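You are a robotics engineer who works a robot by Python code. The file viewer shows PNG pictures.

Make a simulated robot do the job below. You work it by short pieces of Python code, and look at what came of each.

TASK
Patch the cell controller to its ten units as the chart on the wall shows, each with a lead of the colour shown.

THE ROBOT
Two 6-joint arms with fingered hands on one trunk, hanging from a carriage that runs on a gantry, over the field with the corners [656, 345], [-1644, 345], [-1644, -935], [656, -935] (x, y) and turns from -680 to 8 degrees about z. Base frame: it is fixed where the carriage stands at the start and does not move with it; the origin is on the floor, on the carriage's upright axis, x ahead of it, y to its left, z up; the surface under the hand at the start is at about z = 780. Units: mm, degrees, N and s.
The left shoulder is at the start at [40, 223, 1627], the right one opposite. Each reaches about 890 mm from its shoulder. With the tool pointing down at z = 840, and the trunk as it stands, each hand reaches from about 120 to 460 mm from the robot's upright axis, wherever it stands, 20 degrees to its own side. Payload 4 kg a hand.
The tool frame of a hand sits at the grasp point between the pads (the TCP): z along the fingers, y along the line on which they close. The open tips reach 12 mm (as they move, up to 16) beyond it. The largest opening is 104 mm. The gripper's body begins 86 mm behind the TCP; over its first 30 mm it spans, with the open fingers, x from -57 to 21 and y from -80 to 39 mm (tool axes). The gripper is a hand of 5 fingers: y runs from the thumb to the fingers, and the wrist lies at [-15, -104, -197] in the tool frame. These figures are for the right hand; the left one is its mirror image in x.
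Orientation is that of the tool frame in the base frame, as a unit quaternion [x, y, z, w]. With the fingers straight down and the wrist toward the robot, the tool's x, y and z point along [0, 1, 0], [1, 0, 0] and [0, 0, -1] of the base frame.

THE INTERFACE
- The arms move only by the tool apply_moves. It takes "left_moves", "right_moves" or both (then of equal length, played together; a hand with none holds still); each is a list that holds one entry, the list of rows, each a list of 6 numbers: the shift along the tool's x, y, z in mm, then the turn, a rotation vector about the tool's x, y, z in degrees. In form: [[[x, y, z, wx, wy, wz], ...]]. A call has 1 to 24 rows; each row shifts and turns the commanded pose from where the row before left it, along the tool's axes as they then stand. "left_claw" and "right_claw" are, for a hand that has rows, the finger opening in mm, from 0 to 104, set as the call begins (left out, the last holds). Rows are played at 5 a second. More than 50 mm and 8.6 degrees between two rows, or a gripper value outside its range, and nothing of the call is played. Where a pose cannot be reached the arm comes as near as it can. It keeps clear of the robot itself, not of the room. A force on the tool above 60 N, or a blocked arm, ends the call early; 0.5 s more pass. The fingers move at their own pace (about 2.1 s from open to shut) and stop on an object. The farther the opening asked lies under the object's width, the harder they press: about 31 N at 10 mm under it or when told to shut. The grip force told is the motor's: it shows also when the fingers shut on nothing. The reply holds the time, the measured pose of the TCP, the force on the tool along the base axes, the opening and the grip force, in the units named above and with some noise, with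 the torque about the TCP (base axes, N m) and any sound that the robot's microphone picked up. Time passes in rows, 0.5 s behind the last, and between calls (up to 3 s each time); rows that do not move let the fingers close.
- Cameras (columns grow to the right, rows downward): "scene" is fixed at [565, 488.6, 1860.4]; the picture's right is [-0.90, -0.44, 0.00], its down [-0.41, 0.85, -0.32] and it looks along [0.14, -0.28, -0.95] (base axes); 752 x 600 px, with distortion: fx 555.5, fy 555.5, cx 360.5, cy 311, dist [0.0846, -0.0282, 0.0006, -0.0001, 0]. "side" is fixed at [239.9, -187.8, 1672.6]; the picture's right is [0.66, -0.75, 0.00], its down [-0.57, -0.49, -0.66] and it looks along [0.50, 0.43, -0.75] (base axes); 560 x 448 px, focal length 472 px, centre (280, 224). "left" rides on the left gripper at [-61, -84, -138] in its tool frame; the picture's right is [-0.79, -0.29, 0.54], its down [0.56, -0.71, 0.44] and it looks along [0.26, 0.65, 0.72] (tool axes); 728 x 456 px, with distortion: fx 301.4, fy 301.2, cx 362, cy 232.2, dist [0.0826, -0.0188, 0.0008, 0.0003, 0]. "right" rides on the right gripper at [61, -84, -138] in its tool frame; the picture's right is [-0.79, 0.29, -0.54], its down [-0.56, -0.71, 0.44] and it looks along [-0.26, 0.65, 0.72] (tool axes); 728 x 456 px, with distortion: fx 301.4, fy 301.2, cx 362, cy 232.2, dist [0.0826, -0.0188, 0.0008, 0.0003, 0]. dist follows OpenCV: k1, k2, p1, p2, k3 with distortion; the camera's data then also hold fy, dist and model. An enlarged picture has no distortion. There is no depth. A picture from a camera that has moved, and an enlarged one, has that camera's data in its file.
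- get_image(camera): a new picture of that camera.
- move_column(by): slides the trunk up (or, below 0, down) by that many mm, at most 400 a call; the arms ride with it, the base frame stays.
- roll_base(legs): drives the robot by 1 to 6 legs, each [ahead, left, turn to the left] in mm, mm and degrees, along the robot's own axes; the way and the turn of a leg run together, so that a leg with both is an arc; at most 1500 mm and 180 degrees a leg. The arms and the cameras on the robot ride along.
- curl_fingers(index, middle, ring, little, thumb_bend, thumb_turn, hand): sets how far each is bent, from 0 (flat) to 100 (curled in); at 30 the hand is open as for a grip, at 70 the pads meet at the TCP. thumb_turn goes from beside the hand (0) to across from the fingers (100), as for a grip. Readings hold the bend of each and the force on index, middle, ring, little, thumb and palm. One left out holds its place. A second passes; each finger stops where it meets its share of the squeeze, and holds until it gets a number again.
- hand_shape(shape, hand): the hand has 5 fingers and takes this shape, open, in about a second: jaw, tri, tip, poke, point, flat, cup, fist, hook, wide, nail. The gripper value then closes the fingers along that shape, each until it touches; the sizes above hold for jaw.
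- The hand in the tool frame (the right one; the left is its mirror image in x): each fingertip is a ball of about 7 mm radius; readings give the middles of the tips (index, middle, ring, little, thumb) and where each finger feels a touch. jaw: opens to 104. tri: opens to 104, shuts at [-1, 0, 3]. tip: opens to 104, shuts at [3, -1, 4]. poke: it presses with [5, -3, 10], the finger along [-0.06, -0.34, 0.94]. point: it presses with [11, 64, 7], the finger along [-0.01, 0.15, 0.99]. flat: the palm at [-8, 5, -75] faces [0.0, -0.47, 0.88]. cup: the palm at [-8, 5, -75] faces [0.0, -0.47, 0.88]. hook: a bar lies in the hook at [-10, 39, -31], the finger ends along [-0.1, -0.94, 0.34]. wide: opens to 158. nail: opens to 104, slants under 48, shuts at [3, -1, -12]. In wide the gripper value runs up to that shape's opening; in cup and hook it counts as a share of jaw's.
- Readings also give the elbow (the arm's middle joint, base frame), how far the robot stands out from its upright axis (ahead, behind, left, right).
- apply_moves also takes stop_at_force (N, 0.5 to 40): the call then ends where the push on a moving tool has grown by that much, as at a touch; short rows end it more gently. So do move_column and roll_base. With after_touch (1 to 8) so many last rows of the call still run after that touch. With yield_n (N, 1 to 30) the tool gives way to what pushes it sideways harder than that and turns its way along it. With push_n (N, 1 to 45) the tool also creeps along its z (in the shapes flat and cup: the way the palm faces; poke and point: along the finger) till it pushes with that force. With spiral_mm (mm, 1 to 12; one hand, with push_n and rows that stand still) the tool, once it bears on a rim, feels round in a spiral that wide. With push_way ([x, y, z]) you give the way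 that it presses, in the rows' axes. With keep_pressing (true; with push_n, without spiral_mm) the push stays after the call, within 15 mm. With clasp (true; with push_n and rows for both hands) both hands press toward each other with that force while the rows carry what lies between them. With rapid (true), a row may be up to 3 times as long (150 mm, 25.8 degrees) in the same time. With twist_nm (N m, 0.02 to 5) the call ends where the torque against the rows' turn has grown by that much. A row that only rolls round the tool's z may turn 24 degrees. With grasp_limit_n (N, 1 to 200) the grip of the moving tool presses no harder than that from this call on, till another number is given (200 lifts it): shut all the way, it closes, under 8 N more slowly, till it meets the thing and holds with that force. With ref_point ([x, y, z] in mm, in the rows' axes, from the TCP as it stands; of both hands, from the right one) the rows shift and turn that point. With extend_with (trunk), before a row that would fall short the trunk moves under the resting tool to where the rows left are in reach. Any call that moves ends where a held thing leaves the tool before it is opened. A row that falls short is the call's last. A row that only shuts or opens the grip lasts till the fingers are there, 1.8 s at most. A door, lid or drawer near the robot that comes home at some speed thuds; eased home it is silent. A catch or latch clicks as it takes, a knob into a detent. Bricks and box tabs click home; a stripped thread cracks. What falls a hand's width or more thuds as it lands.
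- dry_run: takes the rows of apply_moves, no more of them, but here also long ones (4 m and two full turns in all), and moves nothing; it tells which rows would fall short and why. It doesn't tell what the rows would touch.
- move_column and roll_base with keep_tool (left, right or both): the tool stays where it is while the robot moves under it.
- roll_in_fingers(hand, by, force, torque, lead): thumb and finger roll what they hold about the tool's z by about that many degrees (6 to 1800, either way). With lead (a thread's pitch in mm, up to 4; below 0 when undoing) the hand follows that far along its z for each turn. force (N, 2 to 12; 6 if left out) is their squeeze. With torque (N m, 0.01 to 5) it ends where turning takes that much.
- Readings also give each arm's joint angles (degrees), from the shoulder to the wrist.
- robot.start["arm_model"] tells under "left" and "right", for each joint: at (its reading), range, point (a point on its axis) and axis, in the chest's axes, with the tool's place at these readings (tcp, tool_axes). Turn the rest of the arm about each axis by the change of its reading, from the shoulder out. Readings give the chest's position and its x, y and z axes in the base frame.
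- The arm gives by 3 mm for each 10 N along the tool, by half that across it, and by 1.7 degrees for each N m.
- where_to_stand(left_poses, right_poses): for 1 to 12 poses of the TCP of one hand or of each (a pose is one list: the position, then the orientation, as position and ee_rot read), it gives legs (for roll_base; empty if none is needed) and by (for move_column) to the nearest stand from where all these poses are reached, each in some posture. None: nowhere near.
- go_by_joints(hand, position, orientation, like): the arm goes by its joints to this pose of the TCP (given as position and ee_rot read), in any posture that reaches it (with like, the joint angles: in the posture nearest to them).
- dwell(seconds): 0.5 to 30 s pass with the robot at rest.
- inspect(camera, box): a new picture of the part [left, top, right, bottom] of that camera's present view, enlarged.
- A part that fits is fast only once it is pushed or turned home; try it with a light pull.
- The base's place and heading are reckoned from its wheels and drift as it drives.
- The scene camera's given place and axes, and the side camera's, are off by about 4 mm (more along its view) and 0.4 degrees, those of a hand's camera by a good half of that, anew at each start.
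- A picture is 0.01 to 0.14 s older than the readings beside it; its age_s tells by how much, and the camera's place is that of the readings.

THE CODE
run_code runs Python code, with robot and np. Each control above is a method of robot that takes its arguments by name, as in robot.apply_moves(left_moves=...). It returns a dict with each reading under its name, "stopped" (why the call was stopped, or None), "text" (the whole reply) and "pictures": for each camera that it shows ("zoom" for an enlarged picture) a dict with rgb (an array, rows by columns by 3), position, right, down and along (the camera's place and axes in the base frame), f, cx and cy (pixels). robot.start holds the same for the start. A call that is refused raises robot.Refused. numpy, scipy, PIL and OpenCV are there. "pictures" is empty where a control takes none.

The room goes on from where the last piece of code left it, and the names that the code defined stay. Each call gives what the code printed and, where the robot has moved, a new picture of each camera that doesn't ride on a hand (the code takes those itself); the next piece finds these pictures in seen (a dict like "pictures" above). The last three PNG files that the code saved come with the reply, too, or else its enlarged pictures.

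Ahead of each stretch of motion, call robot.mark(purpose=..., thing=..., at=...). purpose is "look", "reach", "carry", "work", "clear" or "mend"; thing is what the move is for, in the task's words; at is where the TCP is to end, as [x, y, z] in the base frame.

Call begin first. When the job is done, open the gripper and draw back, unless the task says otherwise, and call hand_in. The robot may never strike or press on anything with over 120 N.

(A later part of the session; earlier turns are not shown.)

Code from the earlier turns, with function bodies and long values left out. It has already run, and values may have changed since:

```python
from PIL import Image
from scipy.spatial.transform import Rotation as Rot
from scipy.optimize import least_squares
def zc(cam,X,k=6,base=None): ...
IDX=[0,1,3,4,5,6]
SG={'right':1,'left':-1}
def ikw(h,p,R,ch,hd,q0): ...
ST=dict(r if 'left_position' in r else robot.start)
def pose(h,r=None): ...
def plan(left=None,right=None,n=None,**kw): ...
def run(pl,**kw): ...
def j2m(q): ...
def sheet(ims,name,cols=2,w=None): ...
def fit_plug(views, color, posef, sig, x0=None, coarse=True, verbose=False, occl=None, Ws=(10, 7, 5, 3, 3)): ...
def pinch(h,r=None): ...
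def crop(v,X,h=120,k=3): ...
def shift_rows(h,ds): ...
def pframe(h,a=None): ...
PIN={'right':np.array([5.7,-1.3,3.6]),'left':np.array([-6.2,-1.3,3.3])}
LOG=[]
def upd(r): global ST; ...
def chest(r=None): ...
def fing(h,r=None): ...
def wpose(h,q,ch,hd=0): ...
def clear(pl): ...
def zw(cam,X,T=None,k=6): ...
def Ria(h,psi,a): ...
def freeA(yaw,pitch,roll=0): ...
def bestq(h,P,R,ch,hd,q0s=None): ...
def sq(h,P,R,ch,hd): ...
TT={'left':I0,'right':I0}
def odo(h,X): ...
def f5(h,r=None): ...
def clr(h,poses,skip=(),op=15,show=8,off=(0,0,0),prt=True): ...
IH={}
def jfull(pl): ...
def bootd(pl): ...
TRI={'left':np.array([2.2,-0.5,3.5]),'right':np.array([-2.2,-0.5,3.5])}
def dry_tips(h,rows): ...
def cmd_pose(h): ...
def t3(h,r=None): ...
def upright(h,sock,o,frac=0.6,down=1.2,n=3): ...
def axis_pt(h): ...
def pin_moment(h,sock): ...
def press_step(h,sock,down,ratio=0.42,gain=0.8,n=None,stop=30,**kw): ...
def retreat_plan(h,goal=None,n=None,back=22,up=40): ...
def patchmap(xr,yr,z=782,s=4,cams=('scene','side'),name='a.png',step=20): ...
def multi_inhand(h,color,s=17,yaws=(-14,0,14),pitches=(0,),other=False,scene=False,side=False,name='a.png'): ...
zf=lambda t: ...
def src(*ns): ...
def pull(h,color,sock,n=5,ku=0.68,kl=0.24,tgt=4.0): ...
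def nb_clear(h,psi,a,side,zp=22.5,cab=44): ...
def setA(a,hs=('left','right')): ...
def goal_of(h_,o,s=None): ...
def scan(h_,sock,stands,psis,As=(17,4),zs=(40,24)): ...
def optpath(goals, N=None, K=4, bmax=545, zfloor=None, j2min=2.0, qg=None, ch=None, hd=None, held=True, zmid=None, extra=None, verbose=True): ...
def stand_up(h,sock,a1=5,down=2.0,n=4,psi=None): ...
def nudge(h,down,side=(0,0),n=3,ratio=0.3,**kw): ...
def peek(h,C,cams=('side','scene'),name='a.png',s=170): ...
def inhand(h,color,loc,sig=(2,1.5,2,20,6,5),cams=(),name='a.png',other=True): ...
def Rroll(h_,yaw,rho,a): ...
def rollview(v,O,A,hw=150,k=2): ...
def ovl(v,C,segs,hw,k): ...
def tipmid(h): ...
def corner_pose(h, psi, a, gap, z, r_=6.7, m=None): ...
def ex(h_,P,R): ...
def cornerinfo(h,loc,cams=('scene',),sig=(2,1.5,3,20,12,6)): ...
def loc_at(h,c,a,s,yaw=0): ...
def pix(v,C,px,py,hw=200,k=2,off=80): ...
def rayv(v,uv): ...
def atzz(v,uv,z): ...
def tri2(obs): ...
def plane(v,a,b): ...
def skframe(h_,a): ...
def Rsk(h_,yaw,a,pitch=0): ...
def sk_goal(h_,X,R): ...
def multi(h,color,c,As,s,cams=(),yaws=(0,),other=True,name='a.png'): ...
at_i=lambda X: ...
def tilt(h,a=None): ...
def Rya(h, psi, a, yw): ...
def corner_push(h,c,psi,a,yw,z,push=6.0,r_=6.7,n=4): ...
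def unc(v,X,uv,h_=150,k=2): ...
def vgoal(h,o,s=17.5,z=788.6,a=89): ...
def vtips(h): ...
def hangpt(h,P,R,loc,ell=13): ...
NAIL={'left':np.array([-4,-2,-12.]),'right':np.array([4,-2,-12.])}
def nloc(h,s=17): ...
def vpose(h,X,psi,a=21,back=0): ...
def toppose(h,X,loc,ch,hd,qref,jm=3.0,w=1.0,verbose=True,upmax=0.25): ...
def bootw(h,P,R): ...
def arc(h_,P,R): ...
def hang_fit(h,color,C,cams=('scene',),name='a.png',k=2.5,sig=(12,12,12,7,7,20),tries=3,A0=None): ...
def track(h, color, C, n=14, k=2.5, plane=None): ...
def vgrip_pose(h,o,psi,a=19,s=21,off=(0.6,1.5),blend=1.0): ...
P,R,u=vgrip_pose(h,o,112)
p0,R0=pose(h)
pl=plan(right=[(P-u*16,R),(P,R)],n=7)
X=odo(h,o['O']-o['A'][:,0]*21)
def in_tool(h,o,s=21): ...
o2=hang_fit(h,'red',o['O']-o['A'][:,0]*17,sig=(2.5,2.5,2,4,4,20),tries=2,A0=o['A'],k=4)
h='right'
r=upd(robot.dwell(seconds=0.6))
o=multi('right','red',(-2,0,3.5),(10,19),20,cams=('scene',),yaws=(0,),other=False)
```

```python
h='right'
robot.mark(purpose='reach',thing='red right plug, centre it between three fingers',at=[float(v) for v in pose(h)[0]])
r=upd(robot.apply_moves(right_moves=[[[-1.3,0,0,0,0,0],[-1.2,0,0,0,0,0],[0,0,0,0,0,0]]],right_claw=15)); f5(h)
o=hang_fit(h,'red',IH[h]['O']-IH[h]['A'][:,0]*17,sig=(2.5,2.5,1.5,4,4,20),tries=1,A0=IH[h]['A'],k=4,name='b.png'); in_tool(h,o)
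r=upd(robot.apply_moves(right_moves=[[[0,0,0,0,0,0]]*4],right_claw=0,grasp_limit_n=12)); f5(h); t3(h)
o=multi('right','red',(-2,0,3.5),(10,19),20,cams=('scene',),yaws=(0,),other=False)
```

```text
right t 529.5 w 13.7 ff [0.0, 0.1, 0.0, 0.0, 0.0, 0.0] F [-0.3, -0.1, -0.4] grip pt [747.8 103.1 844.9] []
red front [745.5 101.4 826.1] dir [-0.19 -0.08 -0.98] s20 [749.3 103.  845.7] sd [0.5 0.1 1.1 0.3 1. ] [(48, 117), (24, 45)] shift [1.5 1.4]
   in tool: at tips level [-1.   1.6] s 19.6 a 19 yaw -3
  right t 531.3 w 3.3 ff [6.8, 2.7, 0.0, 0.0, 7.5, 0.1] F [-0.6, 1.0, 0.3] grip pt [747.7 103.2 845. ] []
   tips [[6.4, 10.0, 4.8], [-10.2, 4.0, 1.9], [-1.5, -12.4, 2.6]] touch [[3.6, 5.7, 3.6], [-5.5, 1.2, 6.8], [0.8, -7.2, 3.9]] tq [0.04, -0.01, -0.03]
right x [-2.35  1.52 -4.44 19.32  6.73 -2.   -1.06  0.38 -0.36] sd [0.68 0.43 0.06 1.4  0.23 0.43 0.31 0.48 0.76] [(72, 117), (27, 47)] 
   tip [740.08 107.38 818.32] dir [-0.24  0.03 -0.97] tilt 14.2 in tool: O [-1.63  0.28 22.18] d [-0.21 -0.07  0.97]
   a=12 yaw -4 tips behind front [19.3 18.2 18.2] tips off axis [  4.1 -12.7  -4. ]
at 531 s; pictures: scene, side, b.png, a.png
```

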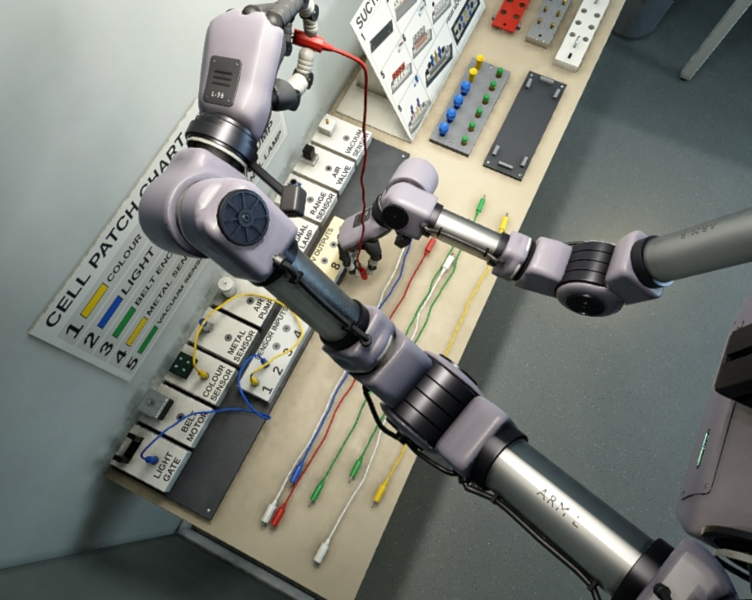

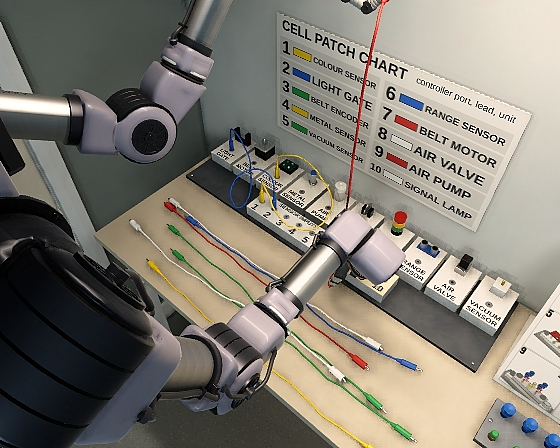

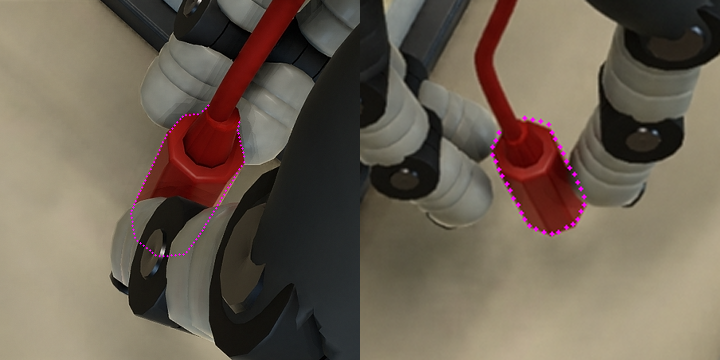

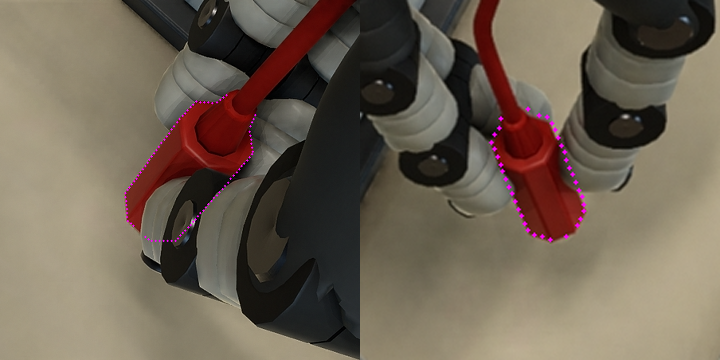

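```python
h='right'
dw=np.array([-0.19,-0.08,-0.98]); p,R=pose(h); tot=-dw*17+R[:,0]*0.9
robot.mark(purpose='reach',thing='red right plug, behind its shoulder',at=[float(v) for v in p+tot])
r=upd(robot.apply_moves(right_moves=shift_rows(h,[tot*k for k in (0,0.3,0.4,0.3,0)]),right_claw=16)); f5(h)
o=hang_fit(h,'red',np.array([748.7,102.8,842.7]),sig=(2.5,2.5,1.2,4,4,20),tries=1,A0=IH[h]['A'],k=4,name='b.png'); c,t,d=in_tool(h,o)
```

```text
right t 533.4 w 16.4 ff [0.0, 0.0, 0.0, 0.0, 0.0, 0.0] F [0.5, 0.0, 0.0] grip pt [750.7 105.7 861.8] []
red front [747.3 104.7 825.1] dir [-0.17 -0.07 -0.98] s20 [750.8 106.2 844.8] sd [0.4 0.1 1.  0.3 0.5] [(43, 104), (34, 45)] shift [-0.4  1.6]
   in tool: at tips level [0.2 3.8] s 37.8 a 19 yaw -2
at 534 s; pictures: scene, side, b.png
```

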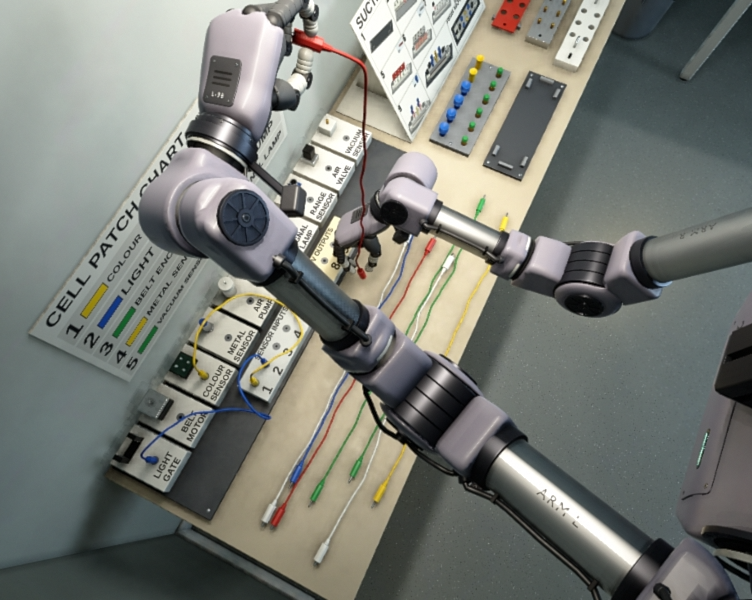

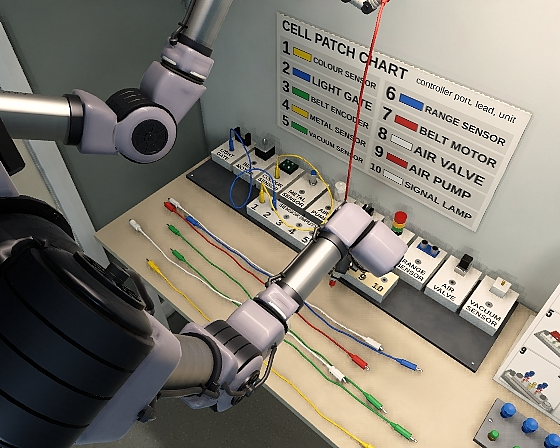

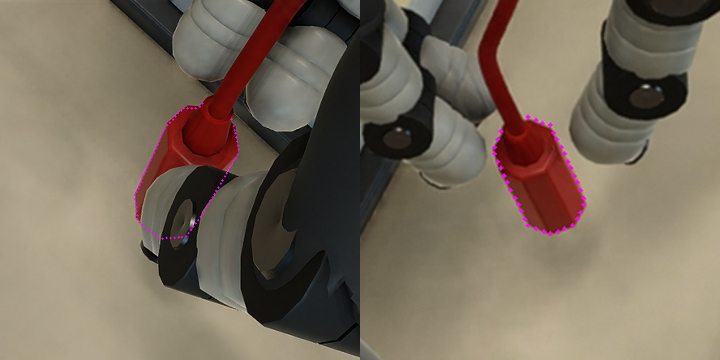

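```python
h='right'
o=hang_fit(h,'red',o['O']-o['A'][:,0]*17,sig=(2.5,2.5,1.0,4,4,20),tries=2,A0=o['A'],k=4,name='b.png'); c,t,d=in_tool(h,o)
sh=np.array([c[0]+2.0,c[1]-2.0,0])+d*(t-36.5); sh=np.clip(sh,-3,3); print(sh)
r=upd(robot.apply_moves(right_moves=[[[float(v) for v in np.r_[sh,0,0,0]],[0]*6]])) if np.linalg.norm(sh)>1.2 else None
r=upd(robot.apply_moves(right_moves=[[[0,0,0,0,0,0]]*5],right_claw=0,grasp_limit_n=12)); f5(h); t3(h); print(r['right_grip_force'])
o=multi('right','red',(-2,1,3.5),(5,12,19),36,cams=('scene',),yaws=(0,),other=False)
```

```text
red front [740.1 100.3 824.6] dir [-0.2  -0.09 -0.98] s20 [744.  102.1 844.2] sd [0.2 0.1 0.9 0.2 0.4] [(53, 107), (25, 45)] shift [0.1 1. ]
   in tool: at tips level [-1.1 -3.1] s 39.1 a 20 yaw -4
[ 0.   -3.    2.49]
  right t 538.7 w 0.0 ff [3.4, 4.3, 0.0, 0.0, 7.9, 0.1] F [0.0, 0.4, -0.6] grip pt [747.1 105.1 860. ] []
   tips [[5.7, 4.3, 3.5], [-9.9, 7.4, 5.3], [-1.1, -7.2, 1.8]] touch [[0.8, 3.0, 3.2], [-6.0, 4.7, 12.5], [-1.1, -3.2, 5.6]] tq [0.03, 0.0, -0.02]
8.8
right x [  1.41  -0.91  -5.18 -16.9   14.69  -6.92  -1.08   0.07  -0.2 ] sd [0.94 0.45 0.16 1.86 0.65 1.35 0.36 0.51 0.76] [(68, 119), (20, 59)] 
   tip [731.31 110.34 815.6 ] dir [-0.36  0.13 -0.92] tilt 22.7 in tool: O [-5.   -3.25 41.19] d [-0.07 -0.15  0.98]
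   a=4 yaw -9 tips behind front [39.1 36.6 38.5] tips off axis [ 7.9 -7.6  1. ]
at 539 s; pictures: scene, side, b.png, a.png
```

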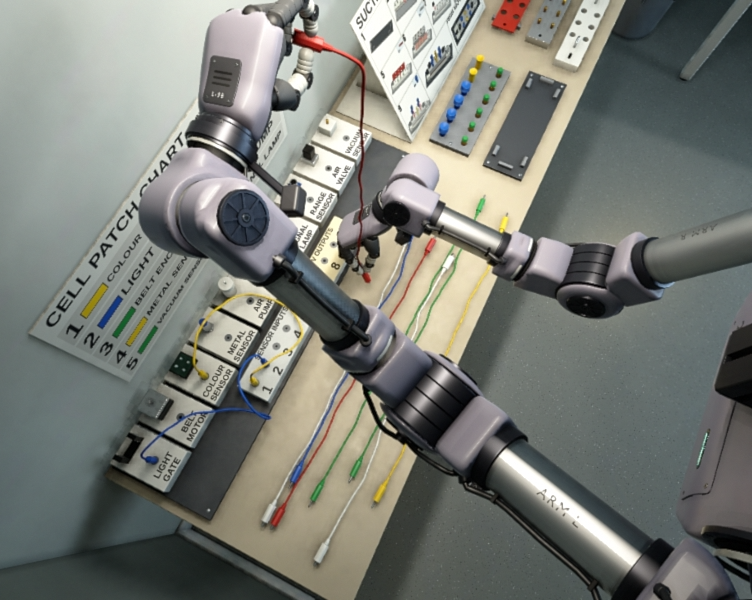

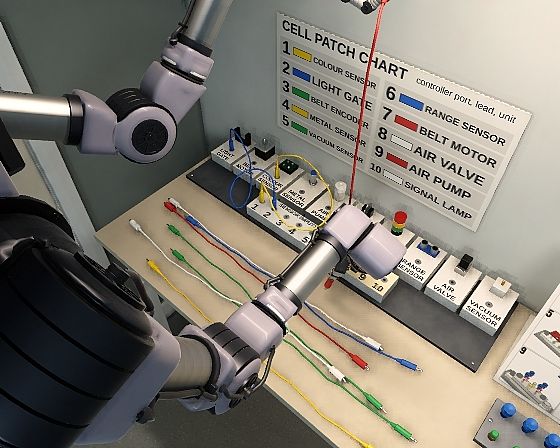

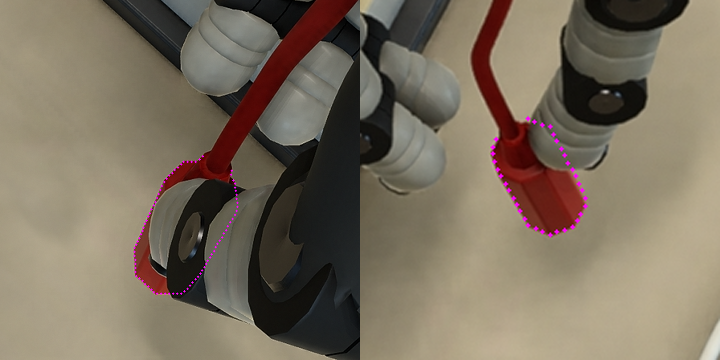

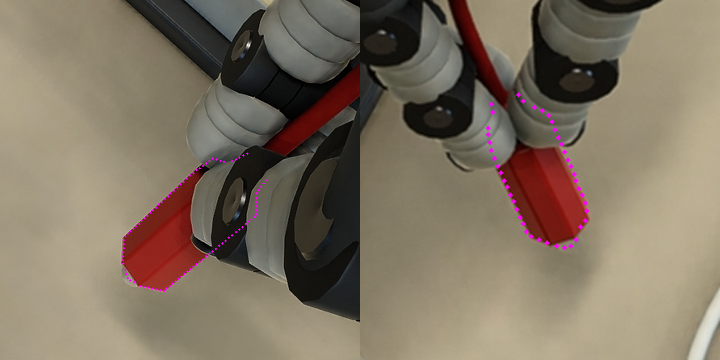

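```python
ch,hd=chest(); XS2=np.array([735,335.])
locR=IH['right']['loc']
for um in (-0.55,-0.3):
    PT,RT,qT=toppose('right',np.r_[XS2,1425],locR,ch,hd,[45,-10,0,75,70,-70,-60],jm=3.5,upmax=um)
for psi in (105,115,125):
    P,R,u=vpose('left',np.r_[XS2,850],psi); print(psi,sq('left',P,R,ch,hd)); clr('left',[(P-R@PIN['left'],R)],op=60,show=25)
print(ST['left_joint angles'],ST['right_joint angles'])
Image.new('RGB',(8,8)).save('a.png')
```

```text
top right [ 47. -16.  96.  92. -84. -71.] j2 4.3 pinch [ 738.  356. 1406.] hang [ 735.  335. 1425.] pin dir [ 0.32  0.89 -0.32] index side [-0.84  0.01 -0.55] z [ 0.18  0.95 -0.25] wrist [ 764.  185. 1400.] cost 0.1
top right [ 47. -16.  94.  94. -82. -57.] j2 4.2 pinch [ 732.  357. 1407.] hang [ 735.  335. 1425.] pin dir [ 0.15  0.91 -0.38] index side [-0.95 -0.05 -0.3 ] z [ 0.03  0.96 -0.26] wrist [ 769.  188. 1390.] cost 0.1
105 [  9 -11  86  18 -61 -13] e0 j1
   left clear: >25
115 [ 12  -8  83  26 -67 -22] e0 j3
   left clear: >25
125 [ 16  -6  78  32 -72 -31] e0 j5
   left clear: >25
[55.6, -17.8, 0.0, 83.2, 74.5, -78.5, -26.8] [18.6, -6.2, 0.0, 78.2, 18.7, -74.9, -13.8]
at 539 s; pictures: a.png
```

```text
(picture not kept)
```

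```python
PT,RT,qT=toppose('right',np.r_[XS2,1425],locR,ch,hd,[45,-10,0,75,70,-70,-60],jm=3.5,upmax=-0.68)
RLw=Ria('left',118,21); PLw=np.r_[XS2,846]-RLw@(NAIL['left']-PIN['left']); print(sq('left',PLw,RLw,ch,hd))
C0=np.array([735,228,1135.])
def ring(h_,P,R):
    b=bootw(h_,P,R); d=np.linalg.norm(b-C0); side=(b[1]-C0[1])*(-SG[h_])
    return np.array([max(235-d,0)/4,max(b[0]-770,0)/6])
# a way point for each hand on its own side keeps the turn's sense
def swap_plan(goals,qg,C0,rad=245,n=26):
    out={}; ch,hd=chest()
    for h_,(P1,R1) in goals.items():
        q0=ikw(h_,*pose(h_),ch,hd,ST[h_+'_joint angles'])[0]; q1=ikw(h_,P1-R1@PIN[h_],R1,ch,hd,qg[h_])[0]
        b0=bootw(h_,pinch(h_),pose(h_)[1]); b1=bootw(h_,P1,R1); sg=-SG[h_]
        an=lambda b:np.arctan2(sg*(b[1]-C0[1]),b[2]-C0[2]); a0,a1=an(b0),an(b1)
        if a0<-np.pi/2: a0+=2*np.pi
        if a1<-np.pi/2: a1+=2*np.pi
        r0,r1=np.linalg.norm((b0-C0)[1:]),np.linalg.norm((b1-C0)[1:]); ws=[]; q=q0.copy()
        for t in np.linspace(0,1,n+1)[1:]:
            a=a0+(a1-a0)*t; r_=r0+(r1-r0)*t; r_=r_+(rad-r_)*np.sin(np.pi*t); B=np.array([b0[0]+(b1[0]-b0[0])*t-25*np.sin(np.pi*t),C0[1]+sg*r_*np.sin(a),C0[2]+r_*np.cos(a)]); qi=q0+(q1-q0)*t
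            def f(x):
                qq=np.zeros(7); qq[IDX]=x; P,R,_=wpose(h_,qq,ch,hd)
                return np.r_[(bootw(h_,P,R)-B)/2,(x-qi[IDX])*np.array([.03,.03,.03,.25,.25,.25]),max(min(2.5,j2m(q0)+10*t,j2m(q1)+10*(1-t))-j2m(qq),0)*3]
            q=np.zeros(7); q[IDX]=least_squares(f,qi[IDX]).x; ws.append(wpose(h_,q,ch,hd)[:2])
        ws[-1]=(P1,R1); out[h_]=ws
    return plan(**out)
qL=bestq('left',PLw,RLw,ch,hd)[0]
pl=swap_plan({'left':(PLw,RLw),'right':(PT,RT)},{'left':qL,'right':qT},C0)
jfull(pl); clr('left',pl['left'],op=11,show=25); clr('right',pl['right'],op=11,show=25); clear(pl)
for (p,R),(p2,R2) in list(zip(pl['left'],pl['right']))[::2]:
    a=bootw('left',p+R@PIN['left'],R); b=bootw('right',p2+R2@PIN['right'],R2); print(a.round(0),b.round(0),round(np.linalg.norm(a-b)),(-R[:,0]).round(1),R2[:,0].round(1))
```

```text
top right [ 48. -16.  97.  91. -86. -79.] j2 4.3 pinch [ 741.  355. 1406.] hang [ 735.  335. 1425.] pin dir [ 0.4   0.88 -0.27] index side [-0.73  0.04 -0.68] z [ 0.25  0.94 -0.22] wrist [ 761.  183. 1405.] cost 0.2
[ 14  -7  77  29 -65 -27] e0 j4
  left 24 rows; end q [ 14.  -7.  77.  29. -65. -27.] j2 margin 4.2 err 0.0 min|q6| 65 max joint step 8 row max 40 mm 7.4 deg
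  right 24 rows; end q [ 48. -16.  97.  91. -86. -79.] j2 margin 4.3 err 0.0 min|q6| 75 max joint step 9 row max 40 mm 7.5 deg
   left clear: >25
   right clear: >25
  left lowest 825 lowest over panel 876 max x 870 y 113..636
  right lowest 865 lowest over panel 920 max x 813 y -149..366
  hands apart 323; pinch distance max 579
[ 778.  139. 1420.] [749.  90. 873.] 550 [-1.  -0.1  0.2] [-0.3  0.9  0.3]
[ 768.  208. 1420.] [742.  35. 929.] 521 [-1.  -0.3  0. ] [-0.4  0.9  0.2]
[ 758.  278. 1403.] [735.  -3. 997.] 494 [-0.9 -0.4 -0.1] [-0.6  0.8 -0. ]
[ 748.  344. 1368.] [ 730.  -20. 1064.] 475 [-0.8 -0.6 -0.3] [-0.7  0.7 -0.2]
[ 739.  399. 1319.] [ 726.  -22. 1130.] 462 [-0.7 -0.6 -0.4] [-0.7  0.6 -0.4]
[ 731.  442. 1257.] [ 723.   -9. 1198.] 455 [-0.7 -0.6 -0.4] [-0.7  0.4 -0.6]
[ 726.  468. 1187.] [ 722.   21. 1268.] 454 [-0.7 -0.7 -0.3] [-0.6  0.2 -0.7]
[ 722.  476. 1113.] [ 724.   70. 1330.] 461 [-0.6 -0.7 -0.2] [-0.5  0.1 -0.8]
[ 721.  467. 1039.] [ 727.  131. 1378.] 477 [-0.6 -0.8 -0.1] [-0.5  0.1 -0.9]
[721. 438. 970.] [ 732.  198. 1408.] 500 [-0.5 -0.8  0.1] [-0.5  0.1 -0.8]
[723. 393. 910.] [ 737.  267. 1421.] 527 [-0.5 -0.9  0.2] [-0.6  0.1 -0.8]
[724. 333. 863.] [ 742.  336. 1418.] 555 [-0.4 -0.8  0.3] [-0.7  0.1 -0.7]
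at 539 s; pictures: none, as the robot has not moved
```

```python
for k,dz in ((-1,8),(-2,6),(-3,3)): pl['left'][k]=(pl['left'][k][0]+[0,0,dz],pl['left'][k][1])
robot.mark(purpose='carry',thing='red lead, turn it over so that the left plug hangs',at=[float(v) for v in pl['left'][-1][0]])
r=run(pl); fing('left'); f5('right'); t3('right')
C=pose('left')[0]+pose('left')[1]@NAIL['left']; vs=[zw('left',C,TT['left'],3),zc('scene',C,6),zc('side',C,6)]; sheet([crop(v,C,220,1) for v in vs if v is not None],'a.png',3)
```

```text
left bend [74.0, 99.0, 100.0, 100.0, 50.0, 100.0] tips [-7.7, 9.5, -11.8] [-0.8, -13.4, -13.1] ff 4.7 4.6 w 8.5 grip 5.0 F [-1.0, 0.4, 1.0] touch [[-4.6, 5.4, -11.9], [-2.5, -8.1, -12.0]] tipsw [[741.9, 325.9, 857.1], [724.7, 342.5, 855.1]] 
  right t 544.0 w 0.0 ff [0.1, 5.3, 0.0, 0.0, 0.0, 0.0] F [0.6, 0.5, -1.2] grip pt [ 744.9  356.3 1409.6] []
   tips [[4.4, 0.7, 3.0], [-10.3, 4.9, 5.2], [-1.1, -5.7, 2.8]] touch [None, [-5.4, 4.9, 6.8], None] tq [0.02, 0.02, -0.03]
at 544 s; pictures: scene, side, a.png
```

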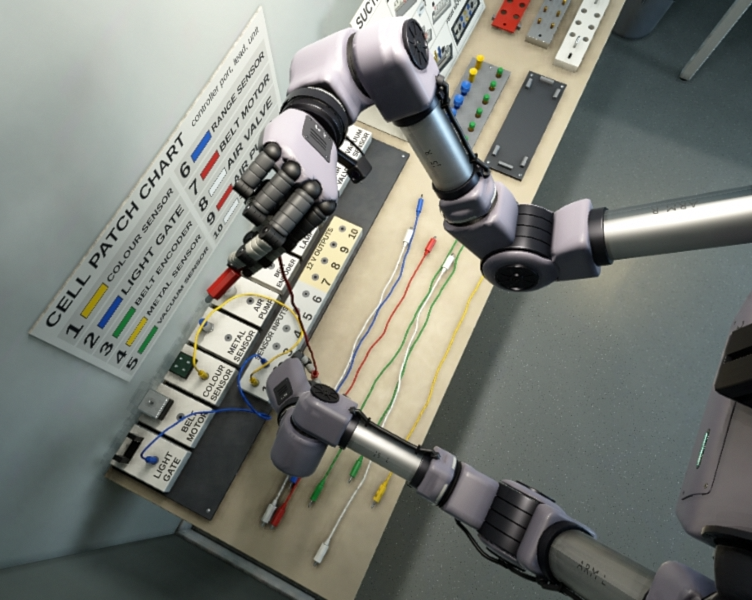

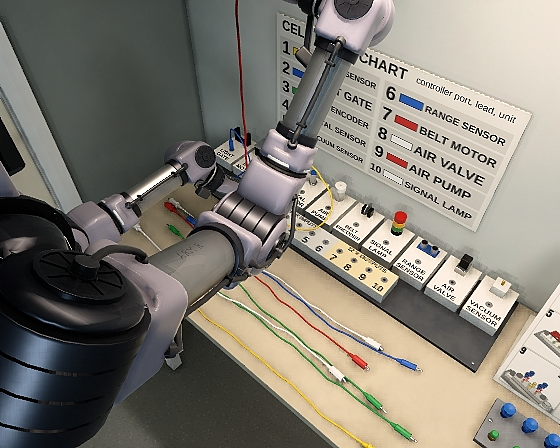

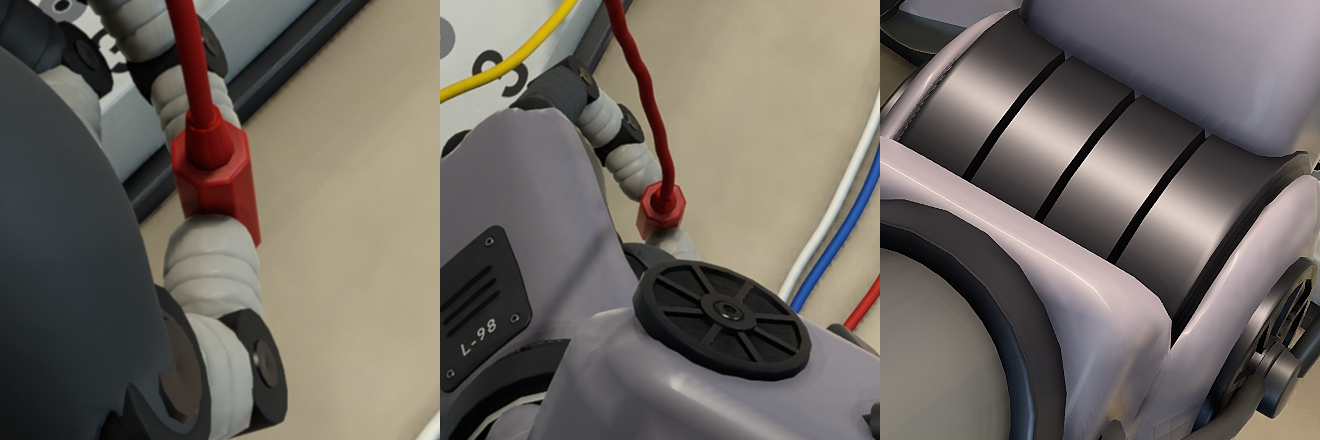

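```python
o=multi('right','red',(-2,1,3.5),(-5,5,15),37,cams=('scene',),yaws=(-9,0),other=False)
print(ST['right_grip_force'],ST['right_bend'])
sheet(o['ov']+[crop(v,o['O']-o['A'][:,0]*28,180,2) for v in o['views']],'a.png',2)
```

```text
right x [ 3.35  2.3  -4.06 15.79 15.35 -1.01 -1.07  0.17 -0.9 ] sd [0.64 0.46 0.13 0.65 0.42 1.1  0.42 0.67 0.72] [(47, 128), (96, 182)] 
   tip [ 760.82  398.13 1395.47] dir [ 0.36  0.86 -0.36] tilt 68.7 in tool: O [-3.98 -4.65 43.76] d [ 0.01 -0.2   0.98]
   a=-1 yaw -12 tips behind front [40.9 39.8 39.9] tips off axis [ 8.8 -5.9  3.3]
8.2 [71.0, 70.0, 99.0, 100.0, 70.0, 100.0]
at 544 s; pictures: a.png
```

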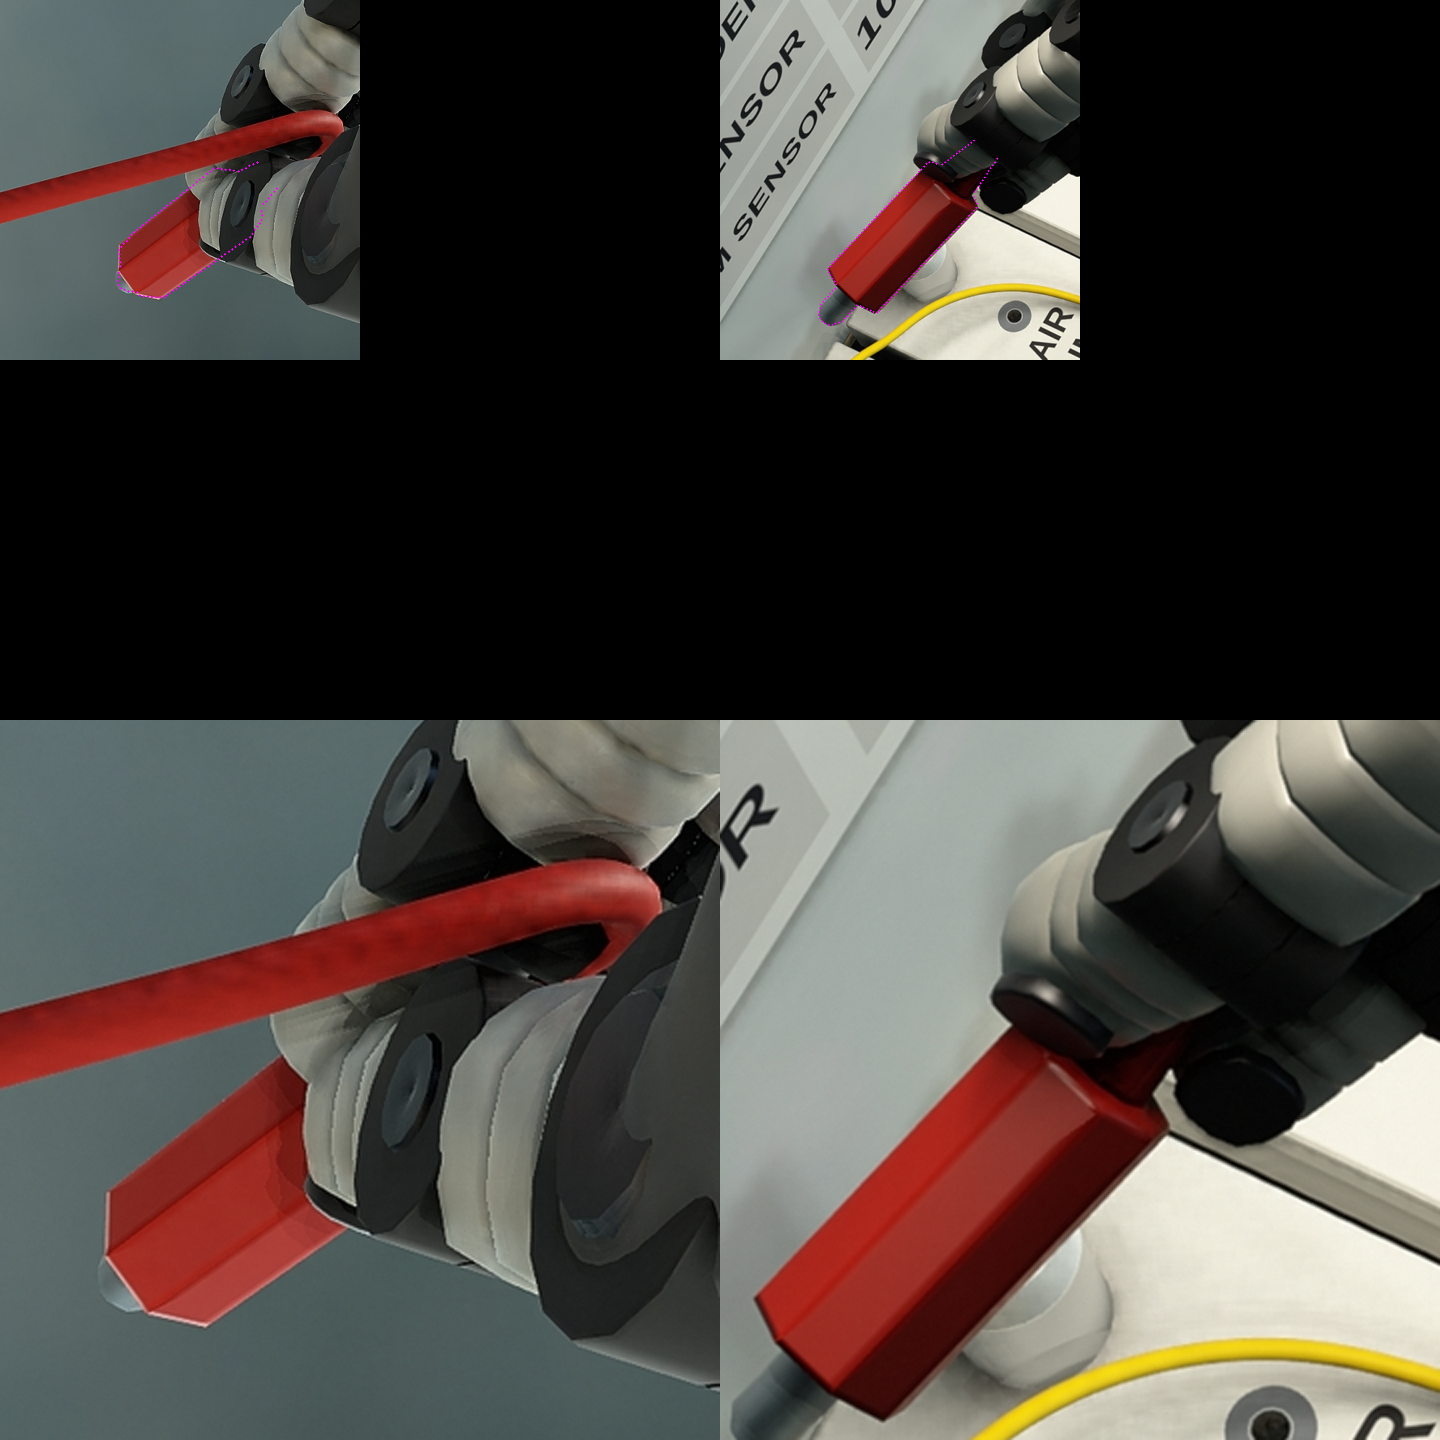

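```python
h='left'
C=pose(h)[0]+pose(h)[1]@NAIL[h]
robot.mark(purpose='reach',thing='red left plug, behind its shoulder',at=[float(v) for v in C+[0,0,20]])
r=upd(robot.hand_shape(shape='tri',hand='left')); f5(h); f5('right')
X,vs=track(h,'red',C+[0,0,4],n=24); print(X[::2,:2].round(1).tolist())
sheet([crop(v,C,200,1) for v in vs[-2:]]+[crop(zc('scene',C,6),C,200,1)],'a.png',3)
```

```text
left t 544.9 w 96.7 ff [0.0, 0.0, 0.0, 0.0, 0.0, 0.0] F [-0.5, 0.5, -0.1] grip pt [735.3 334.1 838.9] []
  right t 544.9 w 0.0 ff [0.0, 5.2, 0.0, 0.1, 0.0, 0.0] F [-0.1, 0.1, -0.8] grip pt [ 745.2  355.9 1409.9] []
[[717.3, 295.6], [714.5, 296.3], [717.8, 311.6], [728.4, 325.9], [737.0, 336.6], [750.2, 334.3], [742.6, 334.7], [736.6, 323.1], [724.7, 305.9], [716.4, 296.4], [713.8, 297.2], [716.4, 307.8]]
at 548 s; pictures: scene, side, a.png
```

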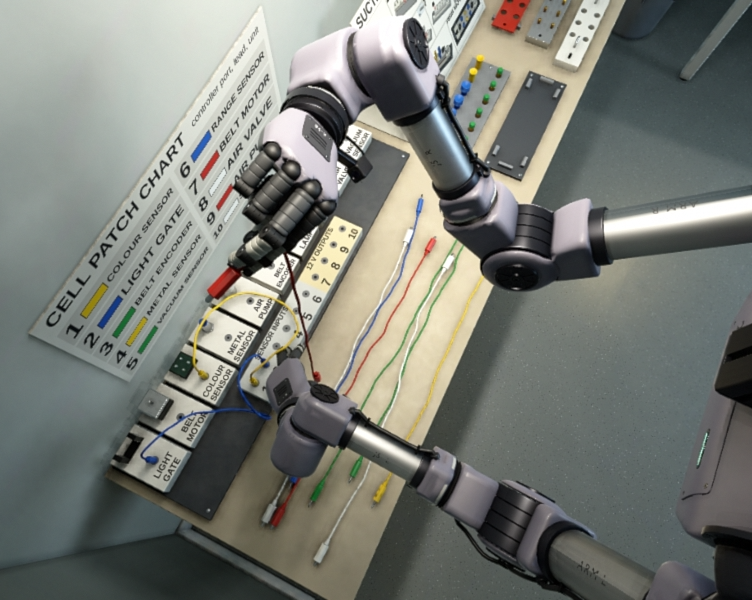

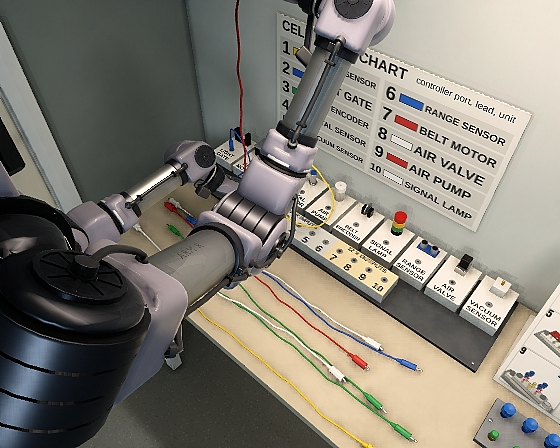

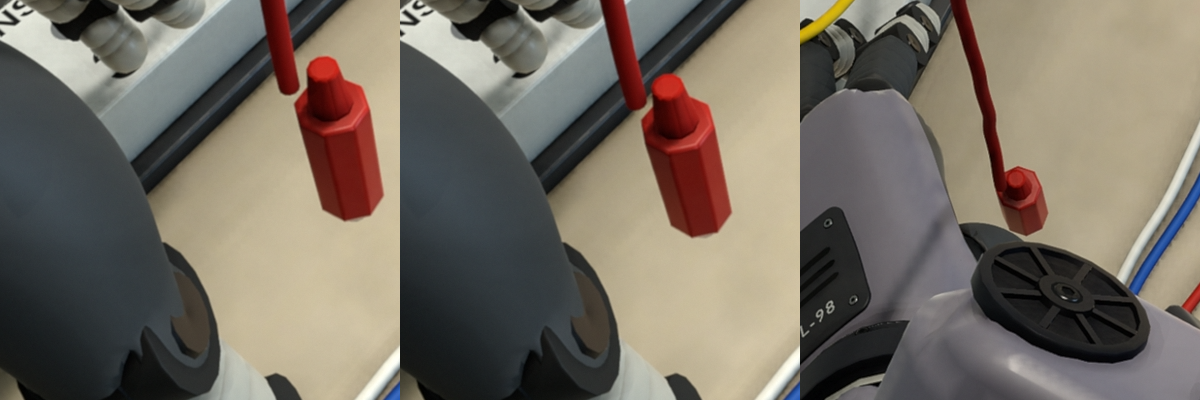

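```python
h='left'
r=upd(robot.dwell(seconds=12))
C=np.array([728,316,852.]); X,vs=track(h,'red',C,n=14); print(X[:,:2].round(1).tolist(),X.std(0).round(1))
sheet([crop(v,C,200,1) for v in vs[-2:]],'a.png',3)
```

```text
[[723.0, 306.5], [728.0, 311.1], [732.9, 315.1], [735.3, 318.3], [739.3, 322.0], [742.8, 325.1], [743.8, 325.6], [743.3, 325.2], [742.5, 322.3], [737.7, 317.9], [733.3, 313.9], [728.8, 310.1], [724.9, 307.1], [721.8, 305.7]] [7.5 7.  0. ]
at 564 s; pictures: scene, side, a.png
```

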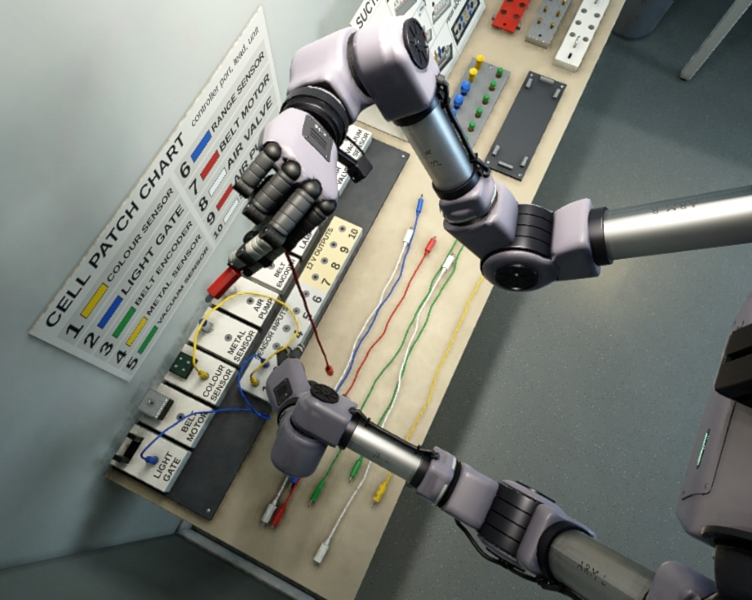

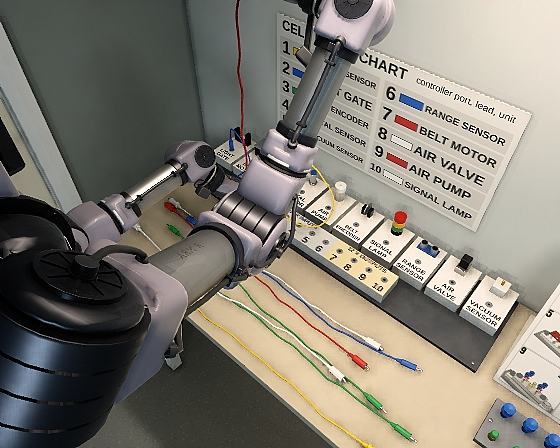

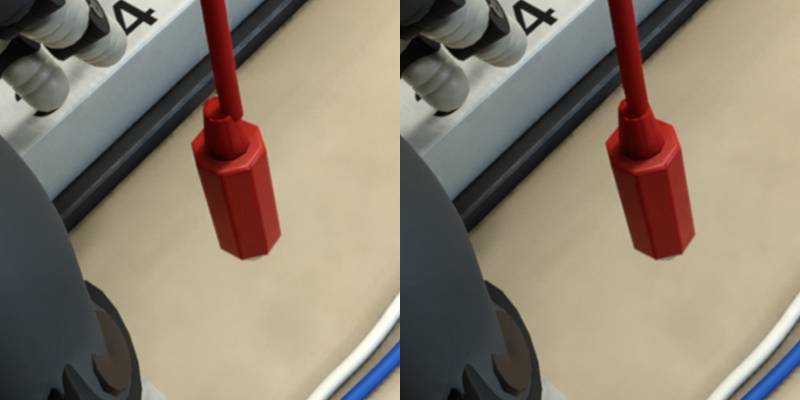

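```python
h='left'
def swing_fit(h,color,C,n=12,k=2.5,A0=None):
    X,vs=track(h,color,C,n=n,k=k); A0=freeA(0,90) if A0 is None else A0; out=[]
    for x,v in list(zip(X,vs))[::2]:
        def f(p,i):
            A=A0@Rot.from_rotvec(np.radians([0,p[3],p[4]])).as_matrix()@Rot.from_rotvec(np.radians([p[5],0,0])).as_matrix(); r_=x-v['position']; r_/=np.linalg.norm(r_)
            return x+r_*p[0]+v['right']*p[1]+v['down']*p[2]+A[:,0]*16,A
        o=fit_plug([v],color,f,[6,2,2,7,7,20]); O,A=f(o['x'],0); out.append(np.r_[O,A[:,0],o['q'][0][0]/o['q'][0][1],o['x'][0]])
    out=np.array(out); print(out.round(2)); g=out[out[:,6]>0.6*out[:,6].max()]; d=np.median(g[:,3:6],axis=0); d/=np.linalg.norm(d)
    mid=(X.max(0)+X.min(0))/2; r_=mid-vs[0]['position']; r_/=np.linalg.norm(r_); O=mid+r_*np.median(g[:,7])+d*16
    y=np.cross([1.,0,0],d); y/=np.linalg.norm(y); print('mean front',O.round(1),'dir',d.round(2),'swing',((X.max(0)-X.min(0))/2).round(1)); return dict(O=O,A=np.stack([d,y,np.cross(d,y)],1))
o=swing_fit(h,'red',np.array([732,315,854.]),n=16)
Image.new('RGB',(8,8)).save('a.png')
```

```text
[[717.87 312.64 845.85  -0.07   0.04  -1.     0.77  -9.3 ]
 [717.75 313.78 846.64  -0.07   0.04  -1.     0.89 -10.25]
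 [723.54 318.73 846.31  -0.06   0.05  -1.     0.84 -10.7 ]
 [730.38 324.68 846.17  -0.08   0.08  -0.99   0.76  -9.52]
 [735.18 327.56 844.61  -0.07   0.08  -0.99   0.77  -7.92]
 [732.07 325.93 846.72  -0.04   0.06  -1.     0.82 -10.2 ]
 [726.31 320.33 845.38  -0.08   0.07  -0.99   0.79  -9.77]
 [719.68 315.27 846.5   -0.07   0.05  -1.     0.9  -10.87]]
mean front [725.1 319.7 846.4] dir [-0.07  0.06 -1.  ] swing [9.2 8.2 0. ]
at 569 s; pictures: a.png
```

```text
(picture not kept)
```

```python
h='left'
P,R,u=vgrip_pose(h,o,118,a=18,s=36.5,off=(0,1.5),blend=0.6); print(sq(h,P,R,*chest()))
pl=plan(left=[(P-u*10+[0,0,-6],R),(P,R)],n=9); jfull(pl); clr(h,pl[h],op=20,show=15)
robot.mark(purpose='reach',thing='red left plug, behind its shoulder',at=[float(v) for v in pl[h][-1][0]])
r=run(pl,left_claw=22); f5(h)
r=upd(robot.dwell(seconds=3))
o2=swing_fit(h,'red',o['O']-o['A'][:,0]*16,n=14,k=3.5,A0=o['A']); in_tool(h,o2)
C=o['O']-o['A'][:,0]*30; sheet([crop(zw(h,C,TT[h],4),C,200,1),crop(zc('scene',C,6),C,200,1)],'a.png',2)
```

```text
[ 13 -13  88  17 -75 -22] e0 j-2
  left 9 rows; end q [ 13. -13.  88.  17. -75. -22.] j2 margin -1.8 err 0.0 min|q6| 67 max joint step 2 row max 7 mm 0.8 deg
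   left clear: >15
  left t 570.6 w 26.4 ff [0.2, 0.0, 0.1, 0.0, 0.0, 0.0] F [-1.0, 0.9, -0.1] grip pt [731.  328.6 869.3] []
[[722.67 319.46 845.34  -0.06   0.05  -1.     0.61   0.71]
 [726.27 321.92 845.39  -0.05   0.05  -1.     0.66  -1.23]
 [733.7  321.79 844.78   0.11  -0.04  -0.99   0.37   0.26]
 [737.78 319.21 844.78   0.24  -0.12  -0.96   0.35   2.14]
 [738.36 318.99 842.87   0.23  -0.12  -0.97   0.41   4.18]
 [738.61 318.82 842.73   0.23  -0.12  -0.97   0.35   4.44]
 [738.47 319.1  843.87   0.25  -0.12  -0.96   0.35   3.26]]
mean front [727.8 320.2 845.8] dir [-0.05  0.05 -1.  ] swing [5.  1.9 0. ]
   in tool: at tips level [-6.8  1.7] s 29.0 a 19 yaw -3
at 574 s; pictures: scene, side, a.png
```

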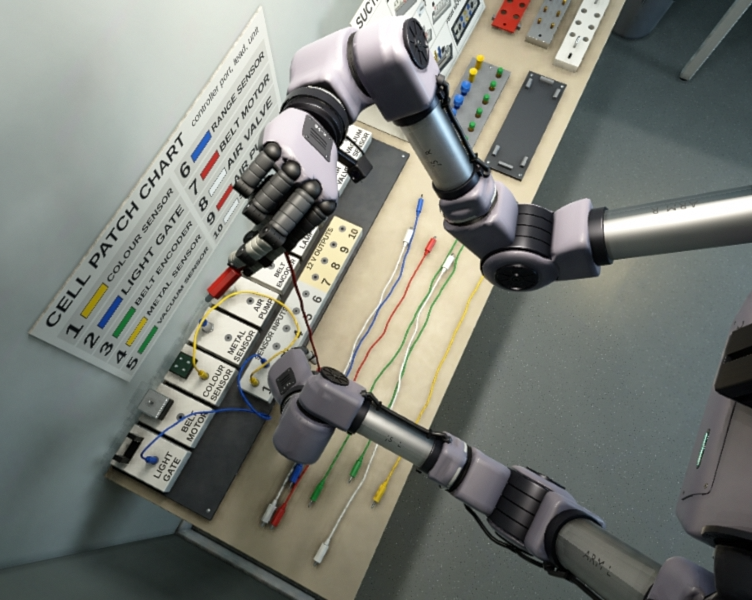

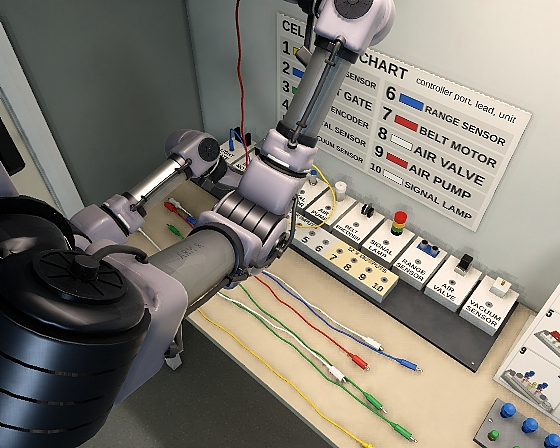

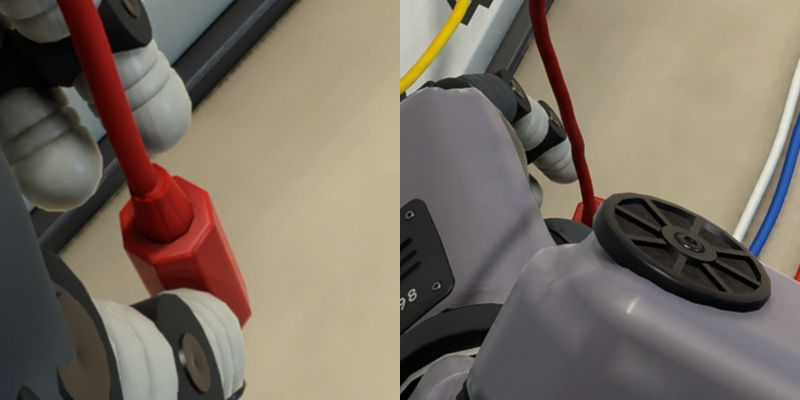

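```python
h='left'
print(ST['text'][-300:]); print([l for l in LOG[-2]['text'].split('\n') if 'short' in l or 'reach' in l])
for psi in (124,130,136):
    P,R,u=vgrip_pose(h,o,psi,a=20,s=36.5,off=(0,1.5),blend=0.3); print(psi,sq(h,P,R,*chest()))
P,R,u=vgrip_pose(h,o,131,a=20,s=36.5,off=(0,1.5),blend=0.3)
pl=plan(left=[(P,R)],n=5); jfull(pl); clr(h,pl[h],op=20,show=15)
r=run(pl,left_claw=20); f5(h); print(pinch(h)-P)
r=upd(robot.dwell(seconds=3))
o2=swing_fit(h,'red',o['O']-o['A'][:,0]*16,n=14,k=3.5,A0=o['A']); in_tool(h,o2)
C=o['O']-o['A'][:,0]*30; sheet([crop(zw(h,C,TT[h],4),C,200,1),crop(zc('scene',C,6),C,200,1)],'a.png',2)
```

```text
96.8, 90.4, -86.6, -79.1]
right_elbow: [514.8, 113.8, 1191.1]
trunk travel left (down, up): [-566.0, 234.0]
robot x, y, heading: [211.3, 239.7, -0.1]
stands out: [611.0, 94.0, 288.0, 292.0]
chest position: [213.0, 239.4, 1392.5]
chest axes: [[1.0, 0.0001, 0.0], [-0.0001, 1.0, 0.0], [0.0, 0.0, 1.0]]
["left hand out of reach, approached as far as the arm can: row 7 (row 7: the arm would meet the robot's body; short by 5.0 mm and 0.0 degrees)"]
124 [ 14 -10  86  25 -77 -27] e0 j1
130 [ 17  -9  83  28 -80 -31] e0 j3
136 [ 19  -8  80  31 -83 -36] e0 j4
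  left 5 rows; end q [ 17.  -9.  83.  29. -81. -32.] j2 margin 0.7 err 0.0 min|q6| 74 max joint step 3 row max 4 mm 3.3 deg
   left clear: >15
  left t 575.7 w 21.1 ff [0.1, 0.0, 0.0, 0.0, 0.0, 0.0] F [-0.7, 1.0, -0.5] grip pt [726.2 319.6 881.2] []
[-0.19 -0.26  1.13]
[[729.09 311.27 843.13   0.09  -0.09  -0.99   0.47  -0.4 ]
 [732.51 315.46 847.39  -0.07   0.06  -1.     0.17  -1.52]
 [733.81 314.74 846.15  -0.07   0.07  -1.     0.05   0.39]
 [736.22 313.   845.97   0.04   0.02  -1.     0.05   1.29]
 [735.49 316.67 845.99  -0.03   0.07  -1.     0.03   0.29]
 [735.63 316.95 846.29   0.05   0.18  -0.98   0.13   0.27]
 [737.26 312.48 845.83   0.05   0.02  -1.     0.08   2.06]]
mean front [734.5 310.9 846.9] dir [ 0.09 -0.09 -0.99] swing [2.6 3.  0. ]
   in tool: at tips level [1.9 5.3] s 37.9 a 19 yaw 7
at 579 s; pictures: scene, side, a.png
```

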